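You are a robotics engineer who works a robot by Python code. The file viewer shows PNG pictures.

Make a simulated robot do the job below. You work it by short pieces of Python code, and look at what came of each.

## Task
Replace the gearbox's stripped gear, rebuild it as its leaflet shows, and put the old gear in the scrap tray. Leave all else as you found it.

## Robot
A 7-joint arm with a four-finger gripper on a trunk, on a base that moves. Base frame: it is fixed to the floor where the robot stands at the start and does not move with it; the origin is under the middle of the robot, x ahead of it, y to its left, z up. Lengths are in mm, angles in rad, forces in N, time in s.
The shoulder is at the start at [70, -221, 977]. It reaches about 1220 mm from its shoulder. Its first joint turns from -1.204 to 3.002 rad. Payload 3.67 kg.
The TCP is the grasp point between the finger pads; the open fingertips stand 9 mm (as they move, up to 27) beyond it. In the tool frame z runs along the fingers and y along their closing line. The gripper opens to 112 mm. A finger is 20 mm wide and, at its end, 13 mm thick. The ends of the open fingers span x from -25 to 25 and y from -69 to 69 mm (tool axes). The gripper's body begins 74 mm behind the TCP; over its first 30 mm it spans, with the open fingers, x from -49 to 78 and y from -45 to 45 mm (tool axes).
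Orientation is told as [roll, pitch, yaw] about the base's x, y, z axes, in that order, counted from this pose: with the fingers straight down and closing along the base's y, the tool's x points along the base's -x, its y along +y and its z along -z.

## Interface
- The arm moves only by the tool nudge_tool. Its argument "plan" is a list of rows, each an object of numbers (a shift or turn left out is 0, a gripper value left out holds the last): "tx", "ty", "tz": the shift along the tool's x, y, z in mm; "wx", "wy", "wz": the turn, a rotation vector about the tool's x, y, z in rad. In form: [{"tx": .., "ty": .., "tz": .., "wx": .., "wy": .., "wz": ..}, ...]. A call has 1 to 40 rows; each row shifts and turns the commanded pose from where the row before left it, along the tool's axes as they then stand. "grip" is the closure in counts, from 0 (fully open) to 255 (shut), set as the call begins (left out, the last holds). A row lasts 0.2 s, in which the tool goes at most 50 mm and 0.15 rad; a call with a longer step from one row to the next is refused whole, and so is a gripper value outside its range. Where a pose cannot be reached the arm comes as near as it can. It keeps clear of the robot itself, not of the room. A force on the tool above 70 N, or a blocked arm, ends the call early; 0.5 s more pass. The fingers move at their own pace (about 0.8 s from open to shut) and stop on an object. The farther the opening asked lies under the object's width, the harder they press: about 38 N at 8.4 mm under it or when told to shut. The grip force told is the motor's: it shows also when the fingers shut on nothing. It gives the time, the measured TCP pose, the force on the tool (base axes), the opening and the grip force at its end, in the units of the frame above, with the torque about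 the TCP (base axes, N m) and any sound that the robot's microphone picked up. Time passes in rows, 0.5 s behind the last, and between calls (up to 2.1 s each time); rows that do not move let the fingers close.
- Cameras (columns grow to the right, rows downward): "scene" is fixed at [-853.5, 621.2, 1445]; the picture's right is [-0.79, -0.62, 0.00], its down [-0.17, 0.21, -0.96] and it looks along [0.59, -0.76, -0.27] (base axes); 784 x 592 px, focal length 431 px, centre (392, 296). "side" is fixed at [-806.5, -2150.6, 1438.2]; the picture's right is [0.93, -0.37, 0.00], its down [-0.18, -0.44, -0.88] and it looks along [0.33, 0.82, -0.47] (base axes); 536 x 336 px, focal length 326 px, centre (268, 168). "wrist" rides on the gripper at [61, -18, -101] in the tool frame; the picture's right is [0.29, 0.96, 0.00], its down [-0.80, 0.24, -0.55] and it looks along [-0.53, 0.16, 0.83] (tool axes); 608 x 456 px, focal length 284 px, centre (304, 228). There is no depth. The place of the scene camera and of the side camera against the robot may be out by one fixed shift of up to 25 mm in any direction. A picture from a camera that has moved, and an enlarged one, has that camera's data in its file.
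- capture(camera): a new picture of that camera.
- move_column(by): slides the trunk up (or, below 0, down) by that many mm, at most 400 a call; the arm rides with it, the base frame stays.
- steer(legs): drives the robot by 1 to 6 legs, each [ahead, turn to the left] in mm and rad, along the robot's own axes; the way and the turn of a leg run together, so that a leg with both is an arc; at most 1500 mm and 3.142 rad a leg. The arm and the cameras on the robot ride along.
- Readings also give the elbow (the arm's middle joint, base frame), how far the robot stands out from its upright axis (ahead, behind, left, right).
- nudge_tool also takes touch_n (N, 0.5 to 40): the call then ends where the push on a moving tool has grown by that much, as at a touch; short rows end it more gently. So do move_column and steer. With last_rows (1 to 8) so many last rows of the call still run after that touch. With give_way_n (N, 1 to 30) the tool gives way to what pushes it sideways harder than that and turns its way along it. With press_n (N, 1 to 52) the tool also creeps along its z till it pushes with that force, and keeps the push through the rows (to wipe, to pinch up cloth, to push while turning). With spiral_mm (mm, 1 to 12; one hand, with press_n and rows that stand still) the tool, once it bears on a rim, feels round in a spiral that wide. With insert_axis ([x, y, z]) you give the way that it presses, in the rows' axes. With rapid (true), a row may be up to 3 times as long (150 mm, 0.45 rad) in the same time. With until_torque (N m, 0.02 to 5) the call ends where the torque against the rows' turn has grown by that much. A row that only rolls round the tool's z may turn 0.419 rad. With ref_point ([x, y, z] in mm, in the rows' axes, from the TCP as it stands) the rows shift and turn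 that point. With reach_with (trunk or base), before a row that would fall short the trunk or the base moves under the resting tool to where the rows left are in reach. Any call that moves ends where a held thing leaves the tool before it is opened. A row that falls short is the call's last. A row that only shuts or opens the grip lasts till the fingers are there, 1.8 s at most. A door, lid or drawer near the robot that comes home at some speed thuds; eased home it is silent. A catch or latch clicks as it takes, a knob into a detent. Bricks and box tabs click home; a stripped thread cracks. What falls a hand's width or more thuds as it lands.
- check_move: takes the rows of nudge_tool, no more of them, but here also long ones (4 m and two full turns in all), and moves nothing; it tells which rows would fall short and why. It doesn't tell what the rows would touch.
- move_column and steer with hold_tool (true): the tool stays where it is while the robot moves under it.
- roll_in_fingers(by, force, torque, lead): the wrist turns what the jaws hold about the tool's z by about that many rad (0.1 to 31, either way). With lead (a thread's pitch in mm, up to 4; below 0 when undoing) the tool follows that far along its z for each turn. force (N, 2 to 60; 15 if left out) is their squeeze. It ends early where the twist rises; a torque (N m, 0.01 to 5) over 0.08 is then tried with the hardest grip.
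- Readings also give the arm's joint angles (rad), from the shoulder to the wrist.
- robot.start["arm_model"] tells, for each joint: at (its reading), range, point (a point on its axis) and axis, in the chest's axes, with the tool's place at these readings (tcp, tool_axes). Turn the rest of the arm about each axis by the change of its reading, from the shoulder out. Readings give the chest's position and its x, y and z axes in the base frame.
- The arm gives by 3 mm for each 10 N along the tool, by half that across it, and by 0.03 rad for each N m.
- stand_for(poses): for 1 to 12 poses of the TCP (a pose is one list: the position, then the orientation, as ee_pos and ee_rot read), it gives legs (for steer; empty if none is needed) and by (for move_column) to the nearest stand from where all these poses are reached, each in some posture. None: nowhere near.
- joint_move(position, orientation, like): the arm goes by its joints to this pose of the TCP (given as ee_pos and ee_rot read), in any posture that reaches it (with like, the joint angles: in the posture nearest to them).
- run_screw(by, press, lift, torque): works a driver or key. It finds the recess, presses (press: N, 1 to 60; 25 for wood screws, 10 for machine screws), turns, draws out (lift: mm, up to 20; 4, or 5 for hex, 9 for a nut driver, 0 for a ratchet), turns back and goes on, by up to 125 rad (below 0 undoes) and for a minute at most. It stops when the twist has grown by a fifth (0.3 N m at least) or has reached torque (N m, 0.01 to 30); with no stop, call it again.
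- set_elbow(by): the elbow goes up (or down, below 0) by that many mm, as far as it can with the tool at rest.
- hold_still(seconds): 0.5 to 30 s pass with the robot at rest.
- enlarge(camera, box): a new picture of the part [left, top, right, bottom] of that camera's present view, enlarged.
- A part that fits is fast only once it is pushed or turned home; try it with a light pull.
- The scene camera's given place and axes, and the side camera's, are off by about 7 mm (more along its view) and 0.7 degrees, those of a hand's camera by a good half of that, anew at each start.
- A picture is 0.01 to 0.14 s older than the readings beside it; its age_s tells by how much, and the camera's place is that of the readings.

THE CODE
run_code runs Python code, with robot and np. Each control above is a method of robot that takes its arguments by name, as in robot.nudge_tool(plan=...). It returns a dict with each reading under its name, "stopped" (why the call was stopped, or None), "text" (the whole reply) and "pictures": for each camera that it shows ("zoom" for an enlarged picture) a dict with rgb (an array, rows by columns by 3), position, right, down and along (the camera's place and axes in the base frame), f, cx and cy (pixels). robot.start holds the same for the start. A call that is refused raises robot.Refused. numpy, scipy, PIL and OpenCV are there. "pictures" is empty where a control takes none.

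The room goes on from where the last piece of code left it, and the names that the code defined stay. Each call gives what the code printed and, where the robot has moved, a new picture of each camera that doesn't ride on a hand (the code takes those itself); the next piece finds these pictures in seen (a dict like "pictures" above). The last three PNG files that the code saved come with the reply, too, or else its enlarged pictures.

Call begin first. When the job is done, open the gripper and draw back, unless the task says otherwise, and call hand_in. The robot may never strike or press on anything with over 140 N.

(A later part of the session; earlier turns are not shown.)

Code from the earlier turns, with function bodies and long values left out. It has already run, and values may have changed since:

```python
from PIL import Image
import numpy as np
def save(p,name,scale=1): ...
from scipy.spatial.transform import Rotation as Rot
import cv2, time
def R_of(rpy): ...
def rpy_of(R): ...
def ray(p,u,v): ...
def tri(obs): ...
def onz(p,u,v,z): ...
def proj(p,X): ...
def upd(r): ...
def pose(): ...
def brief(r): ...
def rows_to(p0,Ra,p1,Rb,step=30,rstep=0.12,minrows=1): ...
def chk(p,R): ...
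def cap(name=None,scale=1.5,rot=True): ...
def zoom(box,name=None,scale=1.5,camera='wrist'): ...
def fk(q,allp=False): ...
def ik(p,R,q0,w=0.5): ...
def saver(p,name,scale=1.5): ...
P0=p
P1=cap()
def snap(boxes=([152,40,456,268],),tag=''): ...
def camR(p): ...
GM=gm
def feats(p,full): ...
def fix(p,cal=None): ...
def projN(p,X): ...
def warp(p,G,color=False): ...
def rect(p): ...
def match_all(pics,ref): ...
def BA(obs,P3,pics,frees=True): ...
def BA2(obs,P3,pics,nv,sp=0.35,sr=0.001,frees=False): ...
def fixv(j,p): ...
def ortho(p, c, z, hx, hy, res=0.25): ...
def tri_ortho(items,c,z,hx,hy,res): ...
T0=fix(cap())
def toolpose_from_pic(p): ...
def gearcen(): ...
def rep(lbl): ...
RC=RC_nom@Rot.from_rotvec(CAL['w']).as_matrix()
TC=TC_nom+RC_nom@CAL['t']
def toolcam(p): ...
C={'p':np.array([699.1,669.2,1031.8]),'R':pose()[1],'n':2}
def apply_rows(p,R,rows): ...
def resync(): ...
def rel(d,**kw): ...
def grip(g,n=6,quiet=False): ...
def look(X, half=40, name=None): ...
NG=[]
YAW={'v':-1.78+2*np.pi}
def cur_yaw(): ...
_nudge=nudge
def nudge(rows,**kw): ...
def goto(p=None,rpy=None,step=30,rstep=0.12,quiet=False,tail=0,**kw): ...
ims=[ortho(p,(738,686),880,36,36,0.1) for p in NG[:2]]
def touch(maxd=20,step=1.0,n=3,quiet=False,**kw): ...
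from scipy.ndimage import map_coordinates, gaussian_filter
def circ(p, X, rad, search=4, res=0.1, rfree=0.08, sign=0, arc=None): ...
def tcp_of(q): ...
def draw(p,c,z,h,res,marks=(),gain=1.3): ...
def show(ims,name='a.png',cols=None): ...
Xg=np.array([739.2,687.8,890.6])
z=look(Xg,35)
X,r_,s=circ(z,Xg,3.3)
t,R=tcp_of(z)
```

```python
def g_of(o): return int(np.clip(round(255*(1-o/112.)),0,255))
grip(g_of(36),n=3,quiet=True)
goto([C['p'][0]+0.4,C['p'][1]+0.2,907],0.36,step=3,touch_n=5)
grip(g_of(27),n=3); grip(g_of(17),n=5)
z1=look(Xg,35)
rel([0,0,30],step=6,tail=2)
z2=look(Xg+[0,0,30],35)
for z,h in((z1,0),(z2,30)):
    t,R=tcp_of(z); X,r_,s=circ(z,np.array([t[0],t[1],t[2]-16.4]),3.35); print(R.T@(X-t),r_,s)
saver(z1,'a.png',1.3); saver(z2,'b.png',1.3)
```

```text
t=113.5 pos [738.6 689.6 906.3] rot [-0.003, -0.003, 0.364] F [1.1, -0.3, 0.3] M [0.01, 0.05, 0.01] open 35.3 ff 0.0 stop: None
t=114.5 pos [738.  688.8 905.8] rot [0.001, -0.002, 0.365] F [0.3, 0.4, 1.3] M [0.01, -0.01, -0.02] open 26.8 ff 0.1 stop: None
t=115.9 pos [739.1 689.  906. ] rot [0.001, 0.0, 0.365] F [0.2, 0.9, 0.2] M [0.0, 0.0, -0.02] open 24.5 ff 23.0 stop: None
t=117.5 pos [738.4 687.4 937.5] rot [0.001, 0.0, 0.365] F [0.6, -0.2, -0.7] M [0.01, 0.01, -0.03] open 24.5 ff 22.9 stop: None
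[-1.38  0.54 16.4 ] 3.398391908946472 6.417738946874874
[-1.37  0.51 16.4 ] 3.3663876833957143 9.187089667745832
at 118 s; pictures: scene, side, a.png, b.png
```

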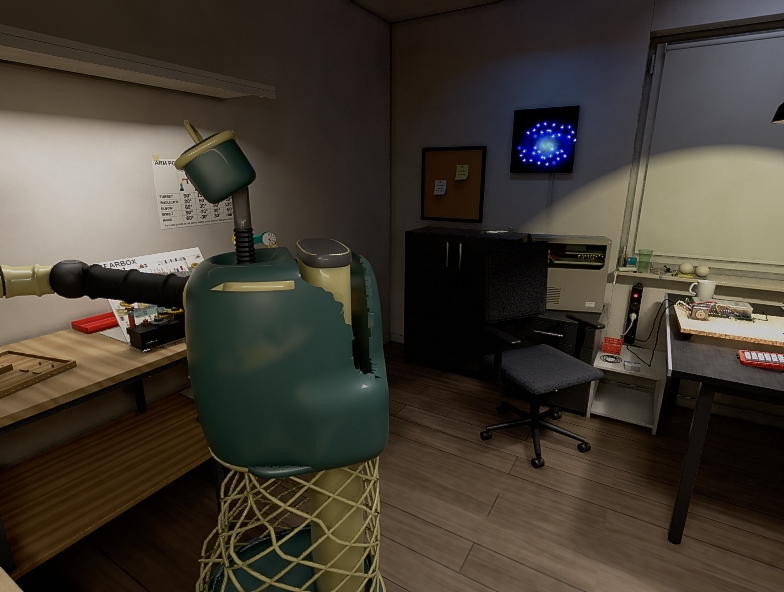

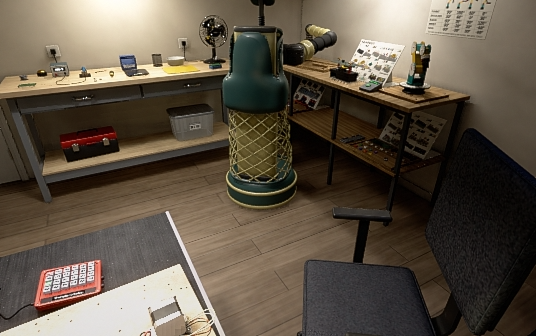

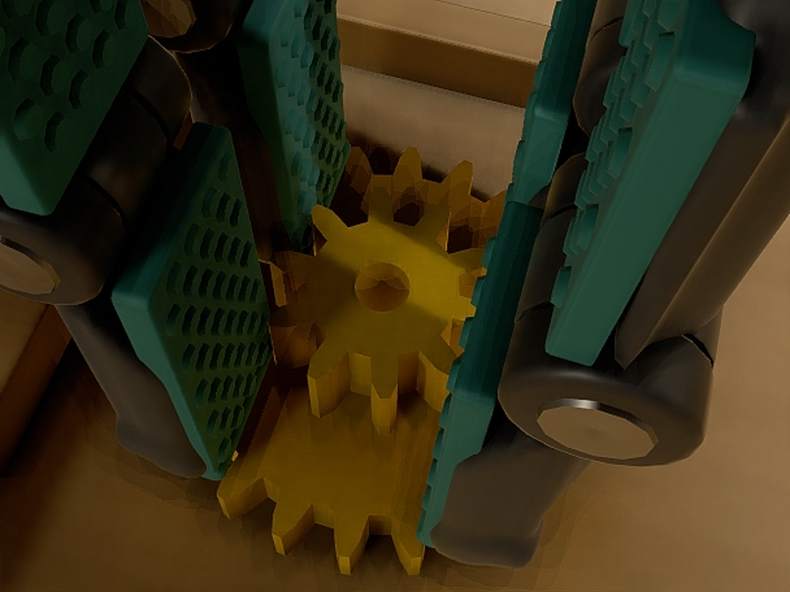

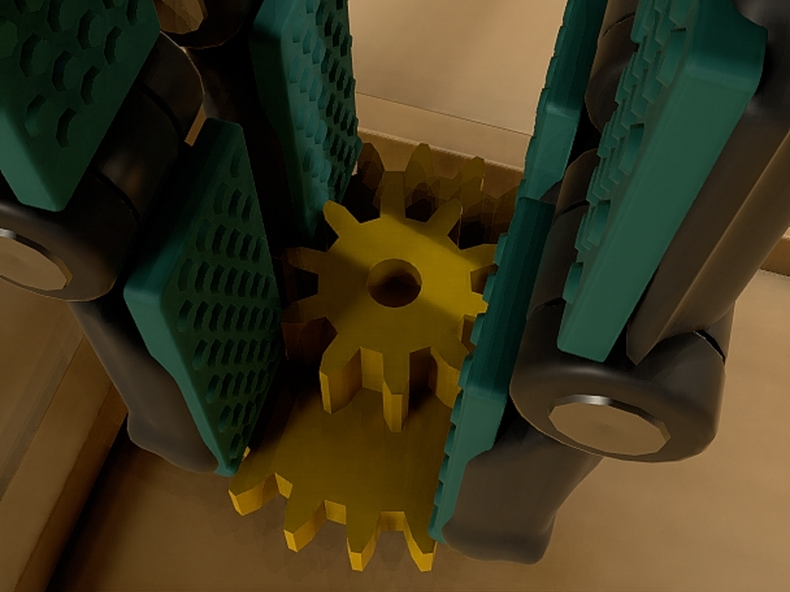

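```python
goto([650,560,1150],0.9,step=30)
r=upd(robot.steer(legs=[[-70,0],[0,-0.6]])); resync(); YAW['v']=0.3; print(r['text'])
```

```text
t=119.8 pos [ 650.2  560.2 1150.4] rot [0.002, 0.003, 0.903] F [-0.5, 0.9, 0.5] M [0.01, 0.0, 0.02] open 24.5 ff 23.0 stop: None
time_s: 122.9
ee_pos: [811.9, 30.5, 1150.5]
ee_rot: [-0.001, 0.002, 0.292]
force: [-0.7, 0.2, 0.4]
moment: [-0.01, -0.02, 0.0]
opening: 24.5
finger_force: 22.1
joint angles: [2.053, 0.677, 1.401, 1.401, -1.223, -1.77, 0.817]
elbow: [572.1, -371.6, 1265.4]
trunk travel left (down, up): [-520.0, 320.0]
robot x, y, heading: [-41.0, -57.6, 0.385]
stands out: [885.0, 280.0, 300.0, 609.0]
chest position: [-38.8, -59.0, 1071.8]
chest axes: [[0.9277, 0.3734, -0.0003], [-0.3734, 0.9277, 0.0004], [0.0004, -0.0003, 1.0]]
at 123 s; pictures: scene, side
```

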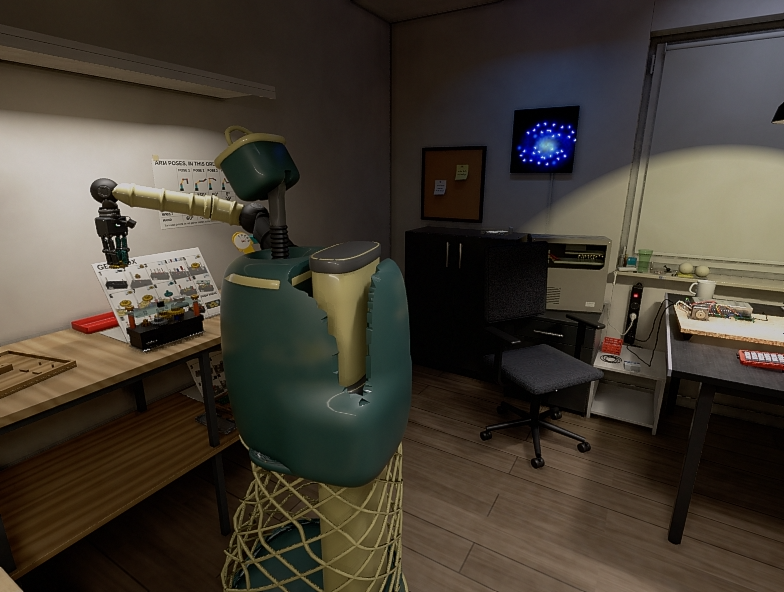

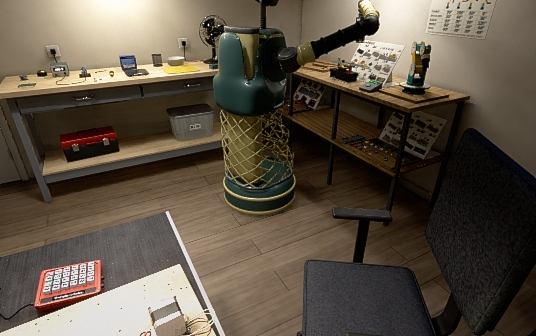

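```python
goto([680,150,1150],0.12)
def ortho_m(p,c,z,hx,hy,res):
    yy,xx=np.meshgrid(c[1]+hy-(np.arange(int(2*hy/res))+0.5)*res,c[0]+hx-(np.arange(int(2*hx/res))+0.5)*res)
    im,ok,uv=warp(p,np.stack([xx,yy,np.full_like(xx,z)],-1),True)
    u=((uv[...,0]-p['cx'])/p['f']*283.9+304);v=((uv[...,1]-p['cy'])/p['f']*283.9+228)
    ok&=GM[np.clip(v,0,455).astype(int),np.clip(u,0,607).astype(int)]==0
    return im,ok
c=(750,100);hx,hy,res=300,600,0.8
out=None
for p in [fix(P0),fix(P1),T0][::-1]:
    im,ok=ortho_m(p,c,866,hx,hy,res)
    if out is None: out=im*0;done=ok&False
    m=ok&~done; out[m]=im[m]; done|=ok
out=np.ascontiguousarray(out)
for x in range(500,1050,100):
    v=int((c[0]+hx-x)/res); cv2.line(out,(0,v),(out.shape[1],v),(0,0,255),1); cv2.putText(out,str(x),(2,v-3),0,0.5,(0,0,255),1)
for y in range(-400,700,100):
    u=int((c[1]+hy-y)/res); cv2.line(out,(u,0),(u,out.shape[0]),(0,0,255),1); cv2.putText(out,str(y),(u+2,15),0,0.5,(0,0,255),1)
Image.fromarray(out).save('a.png')
```

```text
t=124.7 pos [ 680.5  150.6 1148.6] rot [0.0, -0.003, 0.125] F [0.3, -0.4, -0.5] M [0.01, 0.01, 0.03] open 23.6 ff 22.3 stop: None
at 125 s; pictures: scene, side, a.png
```

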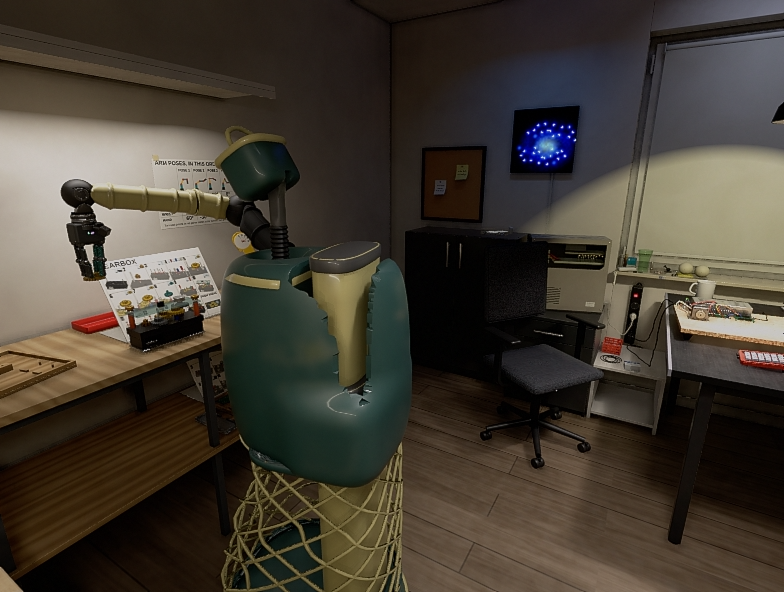

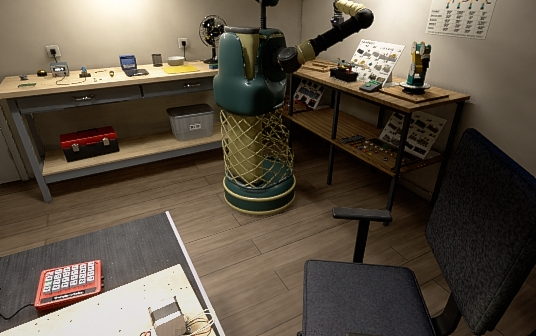

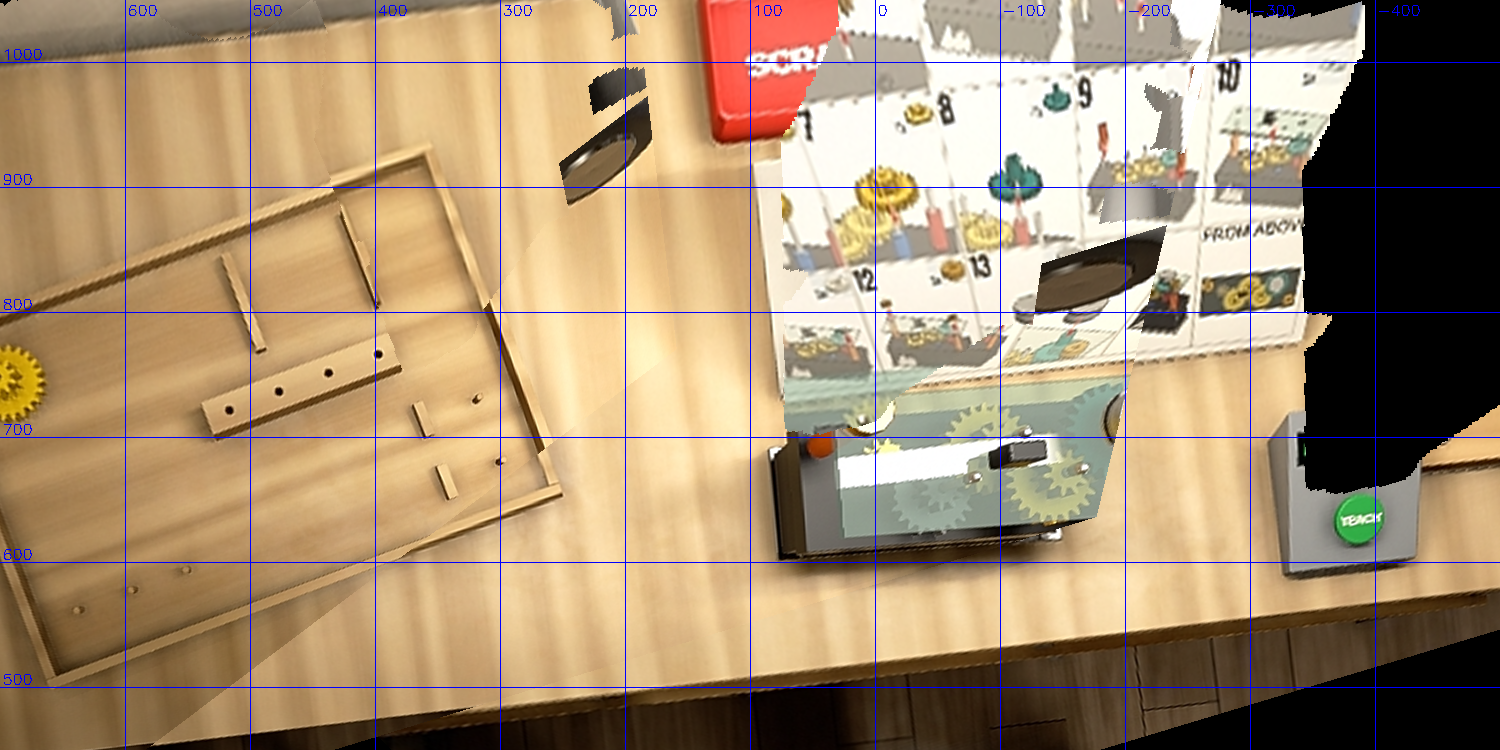

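```python
def held_look(depth=16,half=35):
    t,R=C['p'],C['R']; return look(t+R[:,2]*depth,half)
goto([650,185,1050],0.12,quiet=True)
z=held_look(); t,R=tcp_of(z); X,r_,s=circ(z,t+R[:,2]*15.4,3.35); print(R.T@(X-t),r_,s)
goto([650,185,915],0.12,step=20)
r=touch(30)
z=held_look(); print(tcp_of(z)[0]); saver(z,'a.png',1.3)
```

```text
[-0.92  0.36 15.4 ] 3.3404684827348157 9.336745453240201
t=128.0 pos [651.  186.3 914.6] rot [-0.002, -0.002, 0.118] F [0.6, 0.3, -0.1] M [0.01, 0.0, -0.01] open 23.6 ff 23.3 stop: None
t=132.7 pos [651.5 185.7 897.9] rot [-0.002, -0.002, 0.118] F [0.6, 0.1, 0.6] M [0.03, -0.01, 0.0] open 23.6 ff 22.3 stop: stopped in row 21: the force on the tool changed by as much as was asked; the commanded pose now lies on the row's line, as far along as the tool got
[649.84 187.22 898.03]
at 133 s; pictures: scene, side, a.png
```

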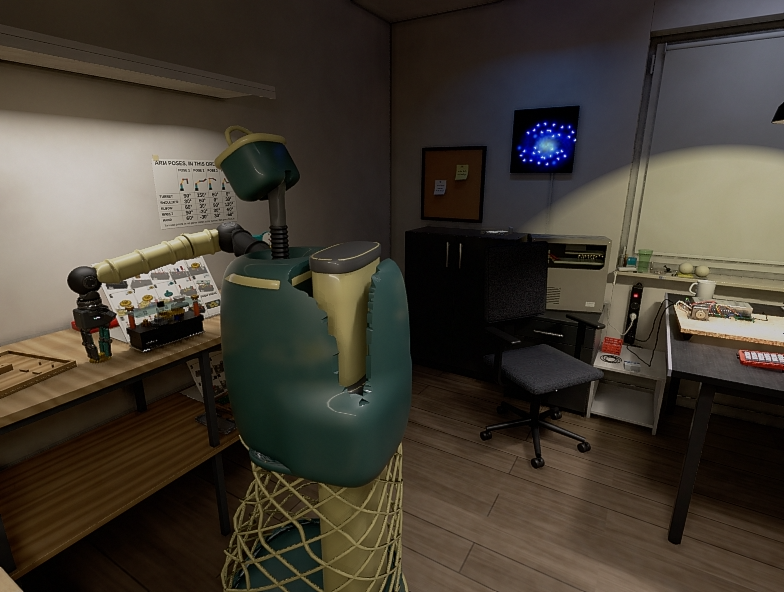

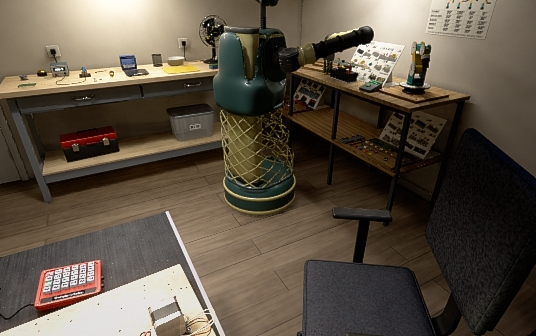

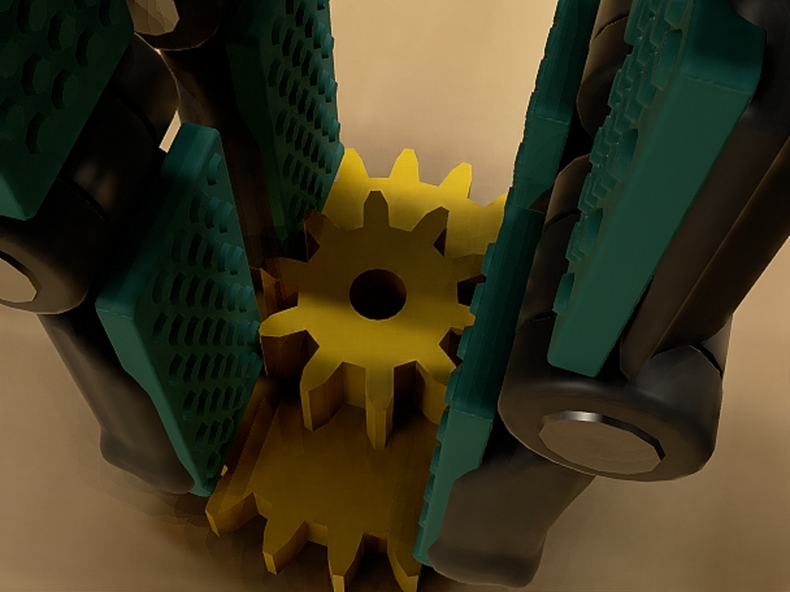

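```python
ZT=862.0
grip(g_of(45),n=3)
rel([0,0,50],step=12,quiet=True)
NEWG=np.array([651.3,186.3,ZT+20.5]); z=look(NEWG,35); X,r_,s=circ(z,NEWG,3.35); print(X,r_,s); NEWG=X
rel([0,0,80],quiet=True); grip(0,n=2,quiet=True)
r=upd(robot.move_column(by=110)); resync(); print(r['joint angles'],r['elbow'],r['ee_pos'])
goto([560,-30,1120],0.12)
def chk(p,rpy):
    R=R_of([0,0,rpy] if np.isscalar(rpy) else rpy)
    t=robot.check_move(plan=rows_to(C['p'],C['R'],np.array(p,float),R,100,0.3))['text']; print(t); return 'every row' in t
chk([540,-30,1010],[0,-0.8,0.12])
```

```text
t=133.7 pos [651.8 185.5 897.6] rot [-0.002, -0.002, 0.118] F [-0.2, -0.4, -0.6] M [-0.01, 0.06, -0.03] open 44.1 ff 0.1 stop: None
[651.23 187.85 882.5 ] 3.31929705788661 12.042061594919387
[1.995, 0.527, 1.354, 1.716, -1.21, -1.527, 1.407] [595.3, -293.6, 1367.3] [650.3, 186.0, 1136.7]
t=141.4 pos [ 560.6  -32.7 1121.8] rot [0.001, -0.003, 0.116] F [0.4, -0.6, 0.8] M [0.0, 0.03, -0.03] open 111.5 ff 0.1 stop: None
would fall short: row 3 (row 3: joint 4 at its end (1 is at the shoulder); short by 36.0 mm and 0.262 rad; the last pose is in reach with the trunk moved by 200.0 mm; with reach_with the robot looks for a place from which the rows are in reach)
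at 141 s; pictures: scene, side, 211_zoom.png
```

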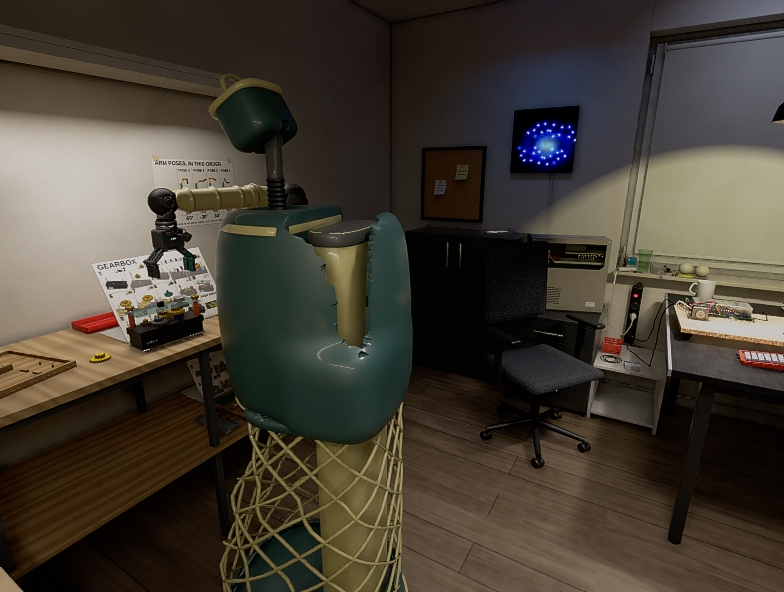

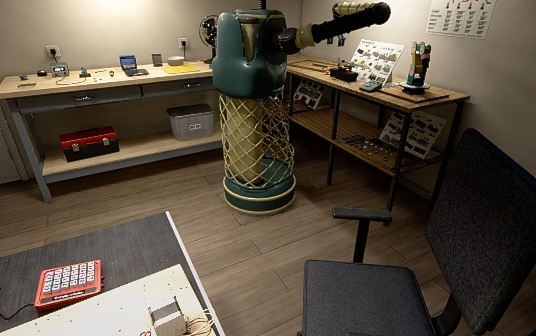

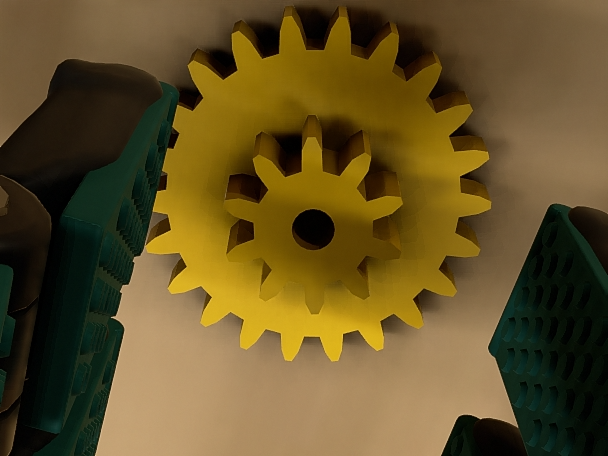

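```python
for P,e in [([545,-30,1020],[0,-0.55,0.12]),([545,40,1010],[0,-0.65,-0.4]),([550,80,1000],[0,-0.7,-0.7])]:
    print(P,e); chk(P,e)
```

```text
[545, -30, 1020] [0, -0.55, 0.12]
would fall short: row 2 (row 2: joint 4 at its end (1 is at the shoulder); short by 3.0 mm and 0.017 rad; the last pose is in reach with the trunk moved by -50.0 mm; with reach_with the robot looks for a place from which the rows are in reach)
[545, 40, 1010] [0, -0.65, -0.4]
every row is in reach
[550, 80, 1000] [0, -0.7, -0.7]
every row is in reach
at 141 s; pictures: scene, side
```

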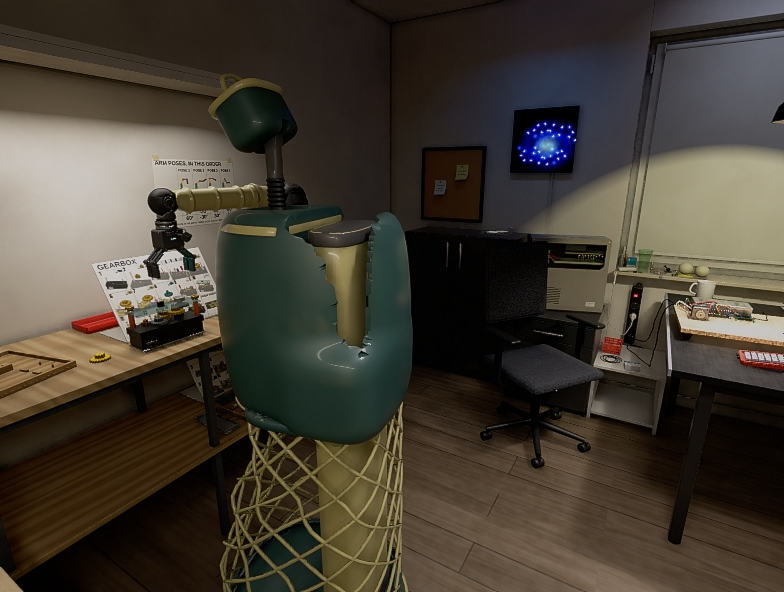

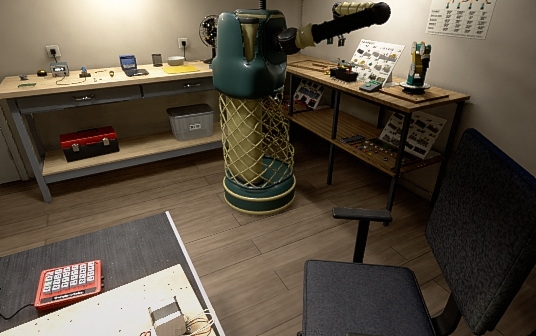

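```python
P,e=[520,40,1000],[0,-0.65,-0.45]
if chk(P,e):
    goto([520,40,1100],e); goto(P,e,step=15,tail=1)
    SV0=fix(cap()); saver(SV0,'a.png',1.5)
    SL=look([674,71,985],35); SR=look([635,-134,985],45); SP=look([672,-95,985],45); SM=look([650,-10,965],60)
    show([x['rgb'][::-1,::-1] for x in (SL,SR,SP,SM)],'b.png',2)
```

```text
every row is in reach
t=144.1 pos [ 520.    42.5 1099.8] rot [-0.003, -0.649, -0.445] F [0.1, -0.2, 1.2] M [0.0, 0.01, 0.02] open 111.5 ff 0.0 stop: None
t=146.8 pos [ 520.4   37.8 1001.4] rot [-0.003, -0.649, -0.445] F [-0.4, -0.9, 0.2] M [0.0, 0.01, -0.01] open 111.5 ff 0.1 stop: None
at 147 s; pictures: scene, side, a.png, b.png
```

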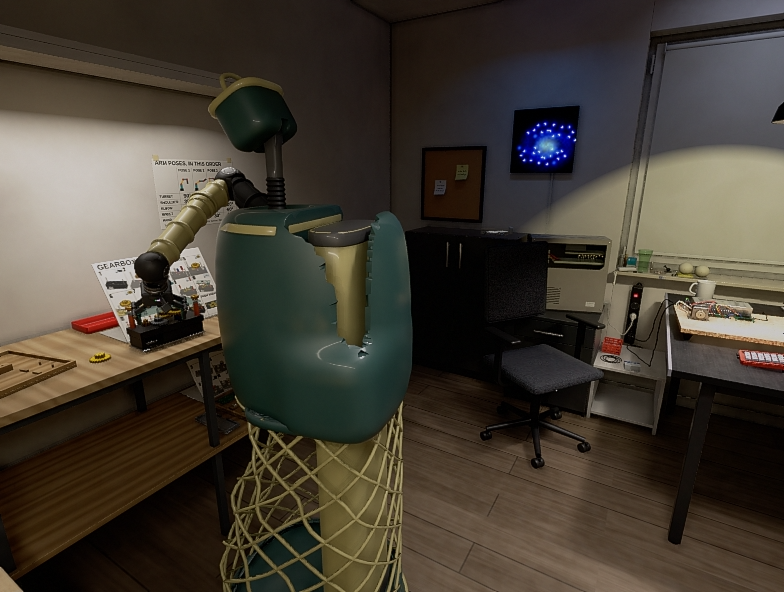

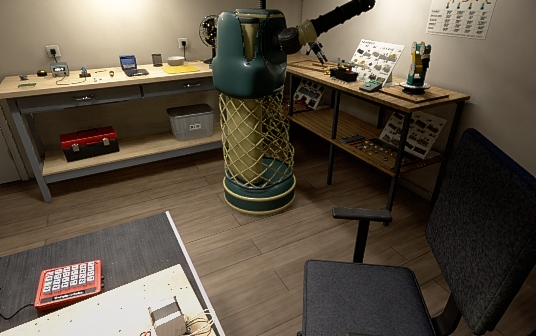

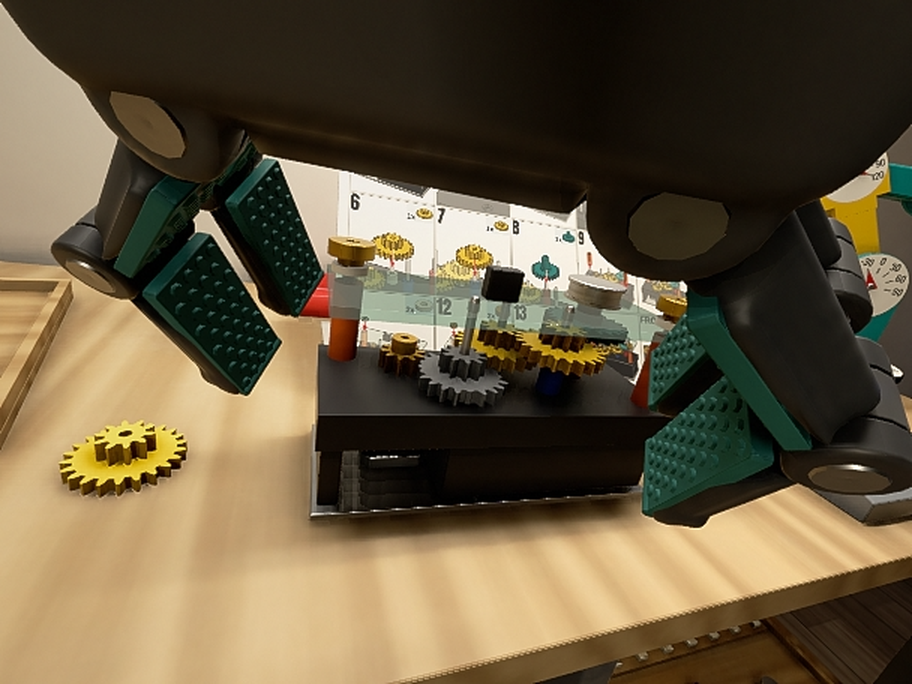

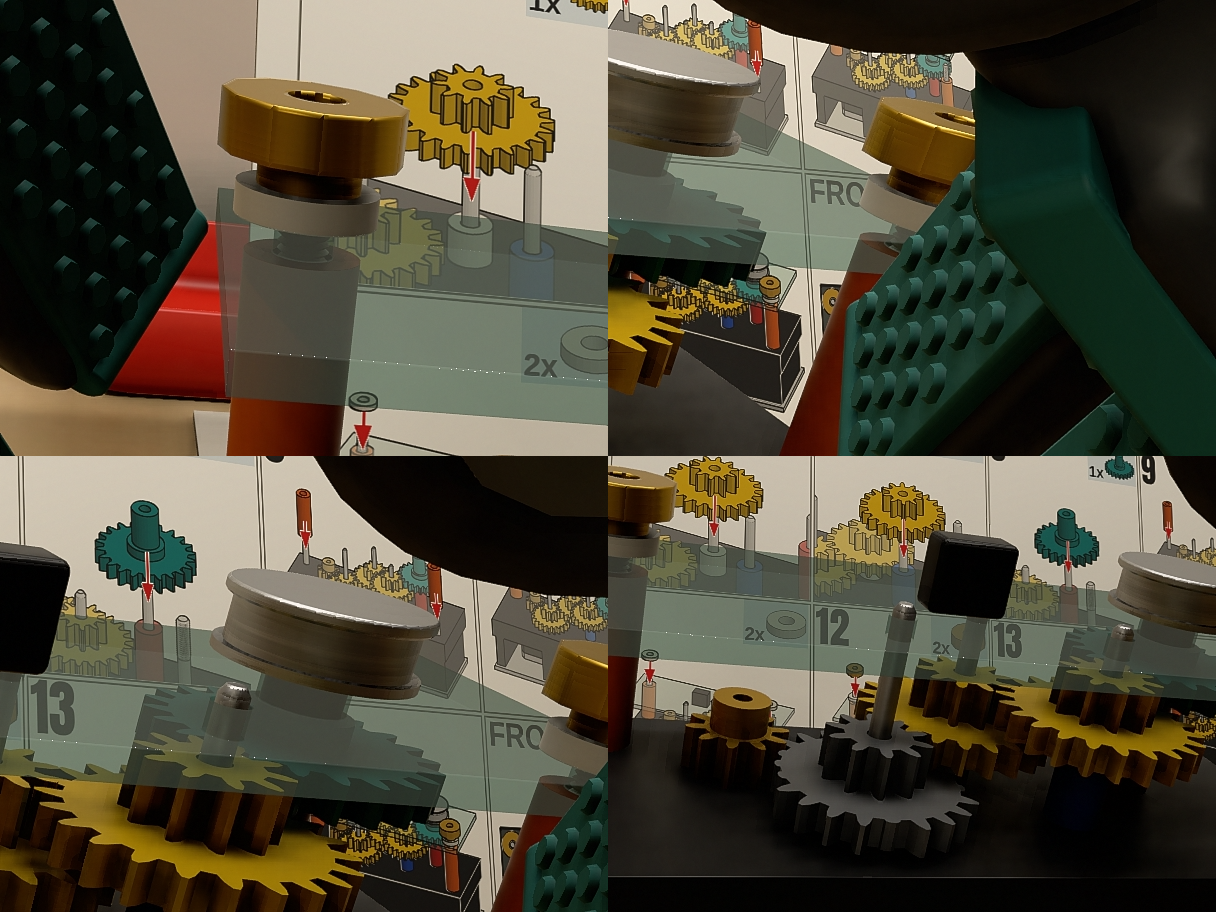

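```python
def side(p,X,z0,z1,hw,res=0.1,gain=1.4,off=0):
    d=np.array([X[0],X[1],0])-p['position']*[1,1,0]; d/=np.linalg.norm(d); rt=np.array([d[1],-d[0],0])
    a,zz=np.meshgrid(np.arange(-hw,hw,res)+res/2,np.arange(z1,z0,-res)-res/2)
    G=np.array([X[0],X[1],0])+d*off+a[...,None]*rt+zz[...,None]*np.array([0,0,1.])
    im,ok,_=warp(p,G,True); im[~ok]=0; im=np.ascontiguousarray((im*gain).clip(0,255).astype(np.uint8))
    for z in range(int(np.ceil(z0/5)*5),int(z1),5):
        v=int((z1-z)/res); cv2.line(im,(0,v),(25,v),(0,255,255),1); cv2.line(im,(im.shape[1]//2-6,v),(im.shape[1]//2+6,v),(0,255,255),1); cv2.putText(im,str(z),(27,v+4),0,0.4,(0,255,255),1)
    for x in range(-int(hw//5)*5,int(hw),5):
        u=int((x+hw)/res); cv2.line(im,(u,0),(u,12 if x%10 else 22),(0,255,255),1)
    return im
show([side(SL,(674.2,70.8),965,1015,25),side(SP,(671.8,-94.6),965,1015,25),side(SP,(645.1,-64.4),965,1015,25)],'a.png')
show([side(SM,(639.9,-0.5),920,1000,35,0.1,2),side(SM,(645.1,-64.4),920,1000,35,0.1,2)],'b.png')
z=look([640,0,940],35); saver(z,'c.png',2)
```

```text
at 147 s; pictures: a.png, b.png, c.png
```

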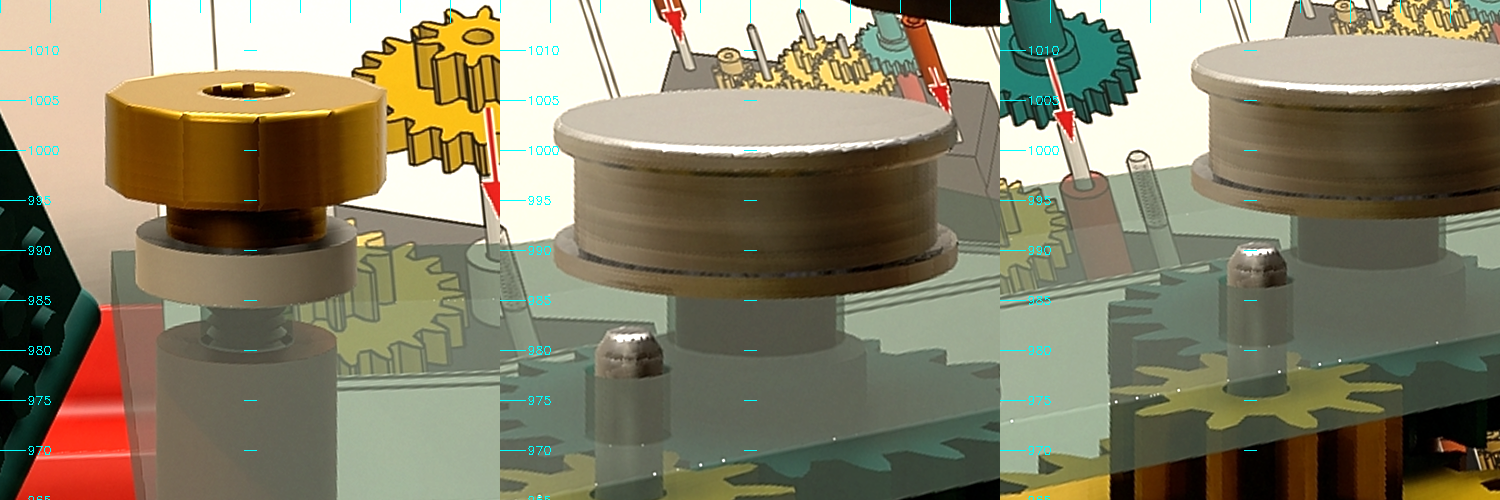

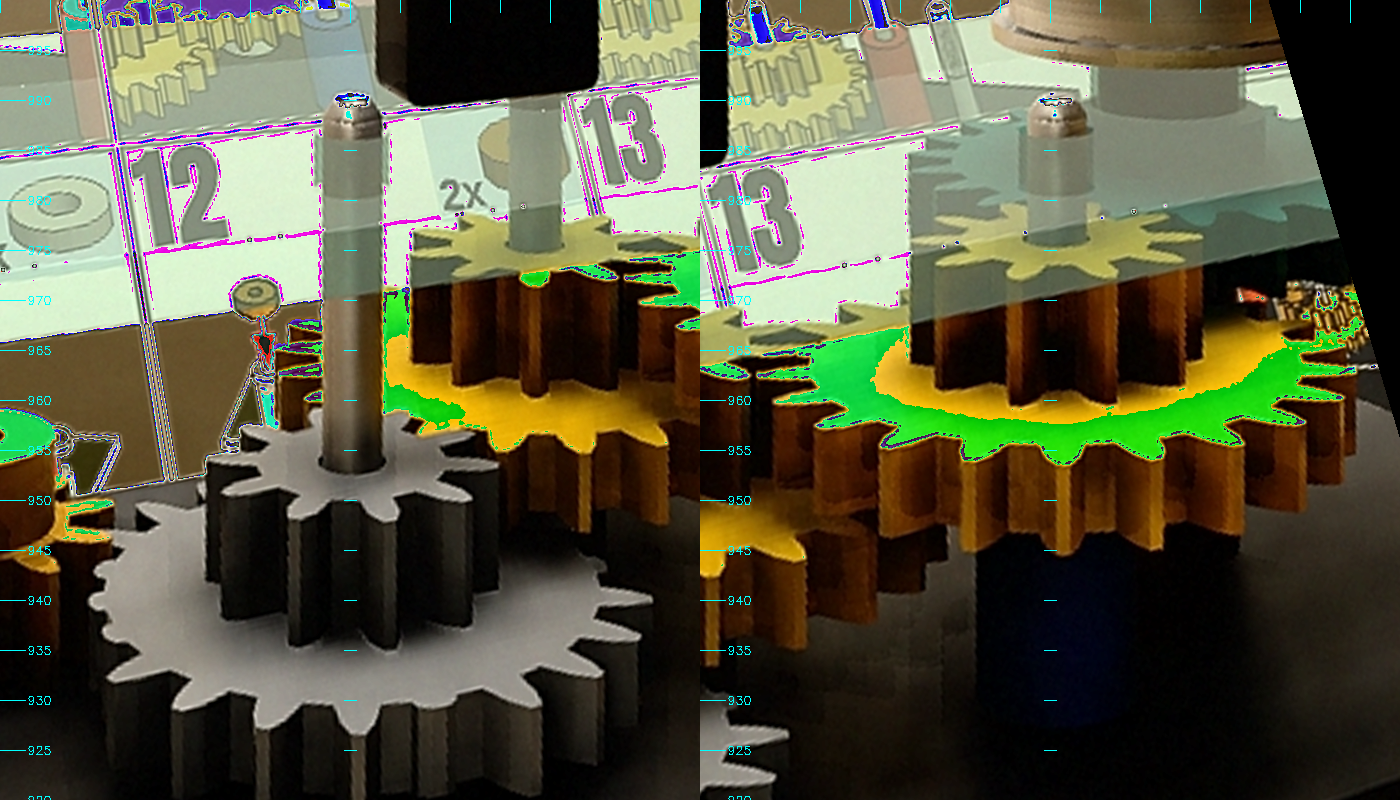

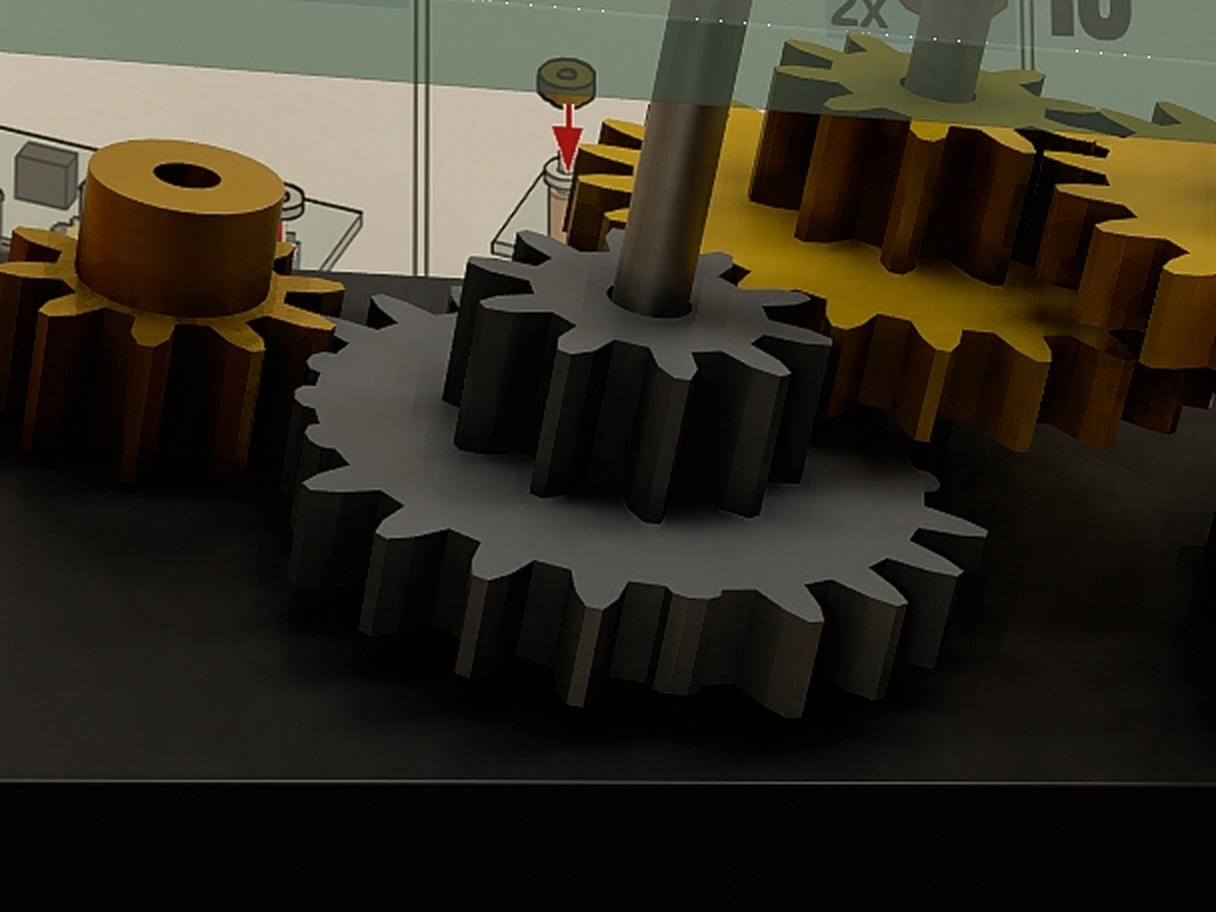

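```python
def side(p,X,z0,z1,hw,res=0.1,gain=1.4,off=0):
    d=np.array([X[0],X[1],0])-p['position']*[1,1,0]; d/=np.linalg.norm(d); rt=np.array([d[1],-d[0],0])
    a,zz=np.meshgrid(np.arange(-hw,hw,res)+res/2,np.arange(z1,z0,-res)-res/2)
    G=np.array([X[0],X[1],0])+d*off+a[...,None]*rt+zz[...,None]*np.array([0,0,1.])
    im,ok,_=warp(p,G,True); im[~ok]=0; im=np.ascontiguousarray((im*float(gain)).clip(0,255).astype(np.uint8))
    for z in range(int(np.ceil(z0/5)*5),int(z1),5):
        v=int((z1-z)/res); cv2.line(im,(0,v),(25,v),(0,255,255),1); cv2.line(im,(im.shape[1]//2-6,v),(im.shape[1]//2+6,v),(0,255,255),1); cv2.putText(im,str(z),(27,v+4),0,0.4,(0,255,255),1)
    for x in range(-int(hw//5)*5,int(hw),5):
        u=int((x+hw)/res); cv2.line(im,(u,0),(u,12 if x%10 else 22),(0,255,255),1)
    return im
REF_SCENE=robot.enlarge(camera='scene',box=[110,280,240,378])['pictures']['zoom']
goto([520,40,1100],step=25,quiet=True)
PUL=np.array([671.8,-94.6,1002.7])
goto([PUL[0],PUL[1],1080],0.72)
grip(g_of(60),n=3,quiet=True)
goto([PUL[0],PUL[1],1045],0.72,step=12,tail=1)
z=look(PUL,35); X,r_,s=circ(z,PUL,19.8,rfree=0.03); t,R=tcp_of(z); print(X,r_,s,'off',X-t,'cmd',C['p'])
show([draw(z,PUL,PUL[2],40,0.1,[(X,r_)],1.0)])
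```

```text
t=151.0 pos [ 673.1  -94.8 1079.9] rot [0.003, 0.001, 0.716] F [0.5, 0.2, 0.7] M [0.01, -0.03, -0.02] open 111.5 ff 0.1 stop: None
t=153.4 pos [ 672.4  -95.9 1045. ] rot [-0.006, 0.002, 0.721] F [0.2, -0.2, -0.6] M [-0.03, -0.01, 0.03] open 59.7 ff 0.0 stop: None
[ 671.63  -93.48 1002.7 ] 19.40832281363153 15.062461353058842 off [  0.05   2.01 -42.11] cmd [ 671.92  -94.86 1045.  ]
at 153 s; pictures: scene, side, a.png
```

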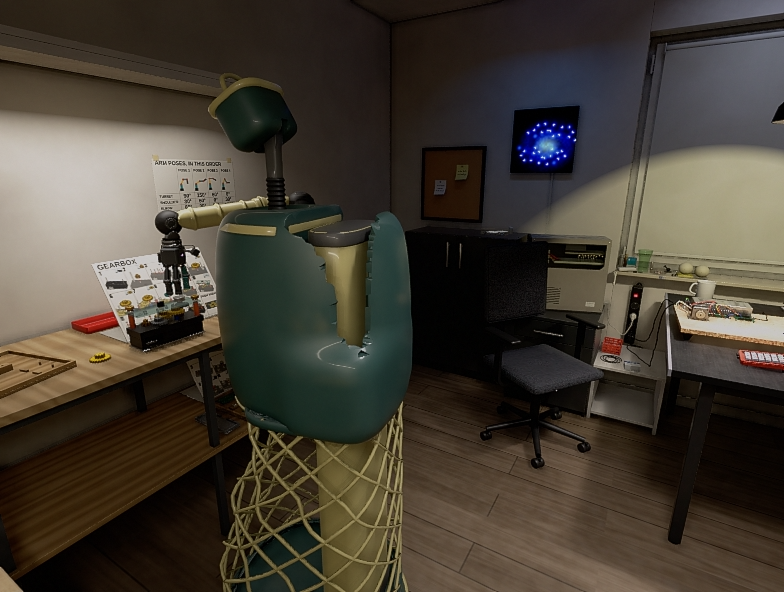

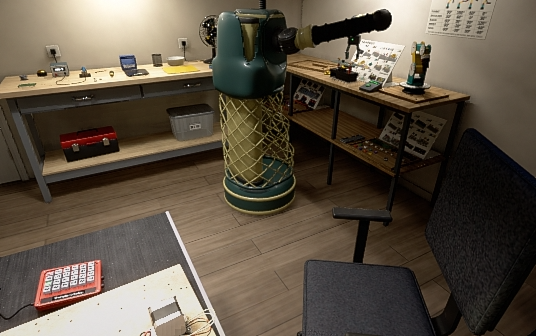

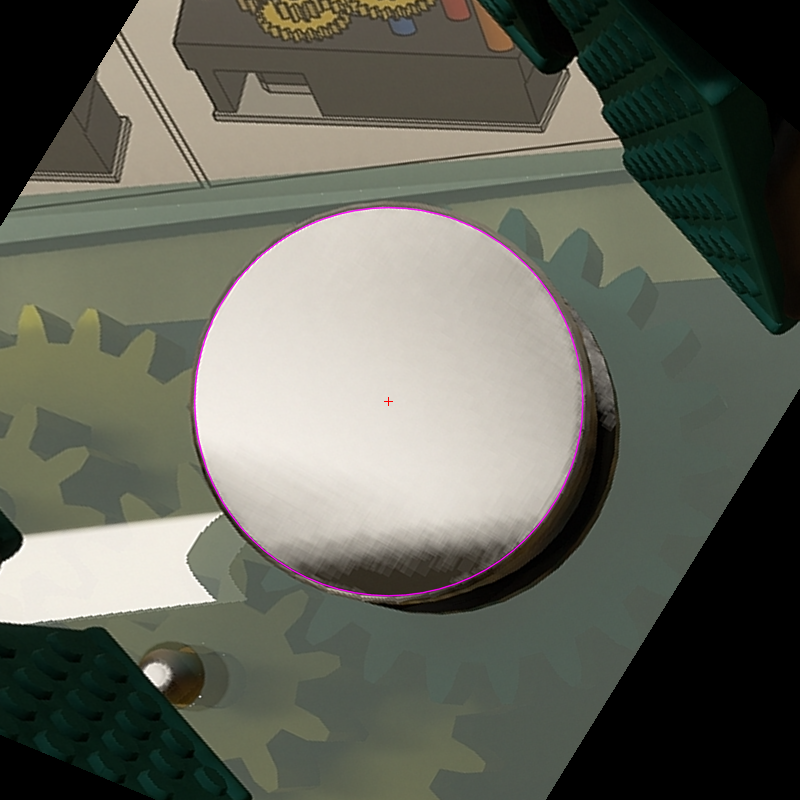

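```python
grip(g_of(47),n=3,quiet=True)
goto(C['p']+[0,1.6,-22],0.72,step=6,touch_n=4)
z=look(PUL,35); X,r_,s=circ(z,PUL,19.4,rfree=0.02); t,R=tcp_of(z); print(X,r_,s,'off',X-t,'cmd',C['p'])
r=touch(16,step=0.8)
z=look(PUL,45); print(tcp_of(z)[0]); saver(z,'a.png')
```

```text
t=155.8 pos [ 671.1  -94.2 1023.3] rot [-0.004, 0.002, 0.721] F [0.3, -1.0, 0.4] M [0.02, 0.01, -0.01] open 46.9 ff 0.0 stop: None
[ 670.74  -93.77 1002.7 ] 19.521166749229863 12.206917661774476 off [  0.14   0.31 -21.05] cmd [ 671.82  -93.55 1023.  ]
t=159.5 pos [ 672.8  -93.  1011.8] rot [-0.004, 0.001, 0.721] F [-0.3, -0.6, 0.5] M [0.04, -0.01, 0.0] open 46.9 ff 0.1 stop: stopped in row 16: the force on the tool changed by as much as was asked; the commanded pose now lies on the row's line, as far along as the tool got
[ 672.23  -92.52 1013.96]
at 160 s; pictures: scene, side, a.png
```

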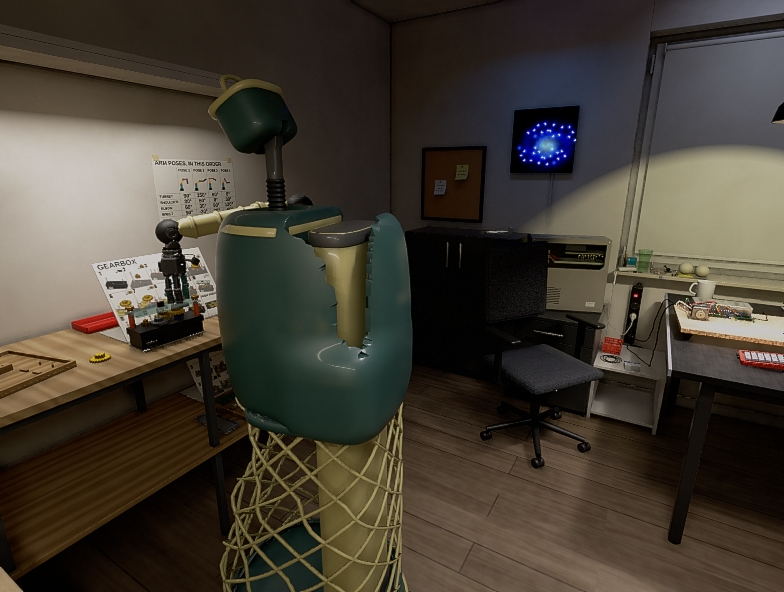

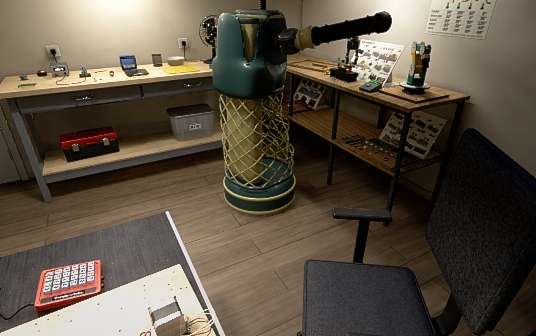

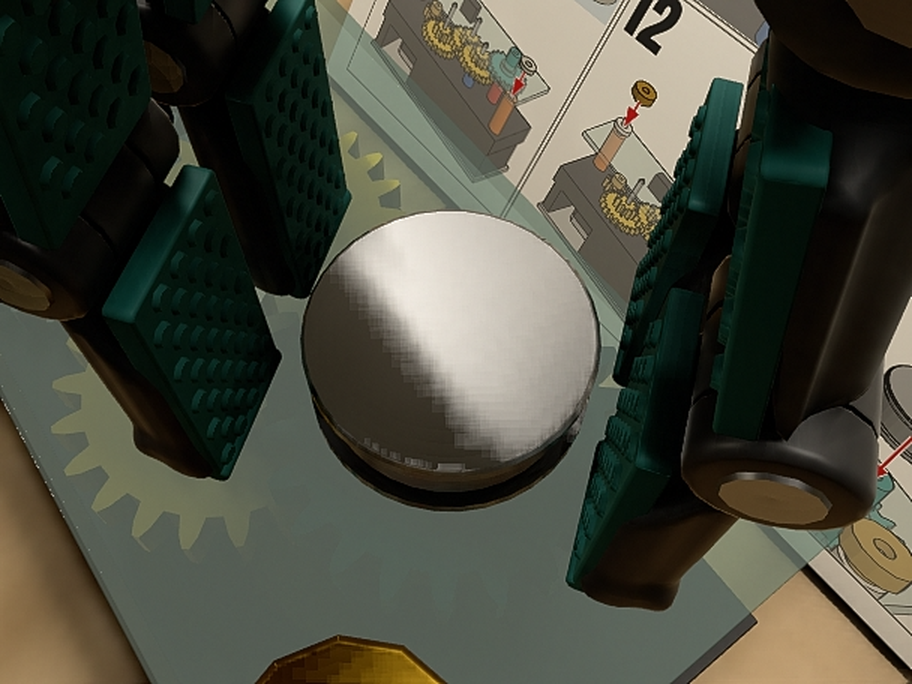

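```python
nudge([dict(tz=-1.5)])
grip(g_of(41),n=2,quiet=True); grip(g_of(28),n=5)
def hold(s=0.6,quiet=False):
    r=upd(robot.hold_still(seconds=s))
    if not quiet: brief(r)
    return r
hold()
PULG=look(PUL,35)
for k in range(4):
    r=nudge([dict(tz=-0.7)]*2+[dict(tx=0.)]*2); brief(r)
    if r['force'][2]<-10: break
z=look(PUL,45); saver(z,'a.png')
zs=robot.enlarge(camera='scene',box=[110,280,240,378])['pictures']['zoom']; save(zs,'b.png')
```

```text
t=162.3 pos [ 670.2  -93.  1015. ] rot [-0.004, 0.001, 0.721] F [0.8, -0.7, 1.5] M [0.0, -0.04, 0.02] open 37.5 ff 33.9 stop: None
t=162.9 pos [ 670.2  -93.  1015. ] rot [-0.004, 0.002, 0.721] F [-0.1, -0.8, 1.0] M [0.0, -0.02, 0.01] open 37.5 ff 33.8 stop: None
t=163.8 pos [ 670.2  -93.  1015.2] rot [-0.004, 0.002, 0.721] F [0.2, -1.2, -1.1] M [-0.04, -0.01, -0.01] open 37.5 ff 33.4 stop: None
t=164.7 pos [ 671.   -93.6 1014.5] rot [0.002, 0.002, 0.719] F [-0.7, 0.3, -3.1] M [0.08, 0.04, -0.03] open 37.5 ff 33.6 stop: None
t=165.6 pos [ 671.1  -93.6 1014.6] rot [0.002, 0.003, 0.719] F [-0.5, -0.1, -7.3] M [0.03, 0.04, -0.03] open 37.5 ff 34.2 stop: None
t=166.5 pos [ 669.7  -93.  1018.8] rot [0.0, 0.002, 0.719] F [1.2, -0.4, 0.2] M [0.02, -0.02, -0.01] open 37.5 ff 33.9 stop: None
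   >> heard: pop
at 167 s; pictures: scene, side, a.png, b.png
```

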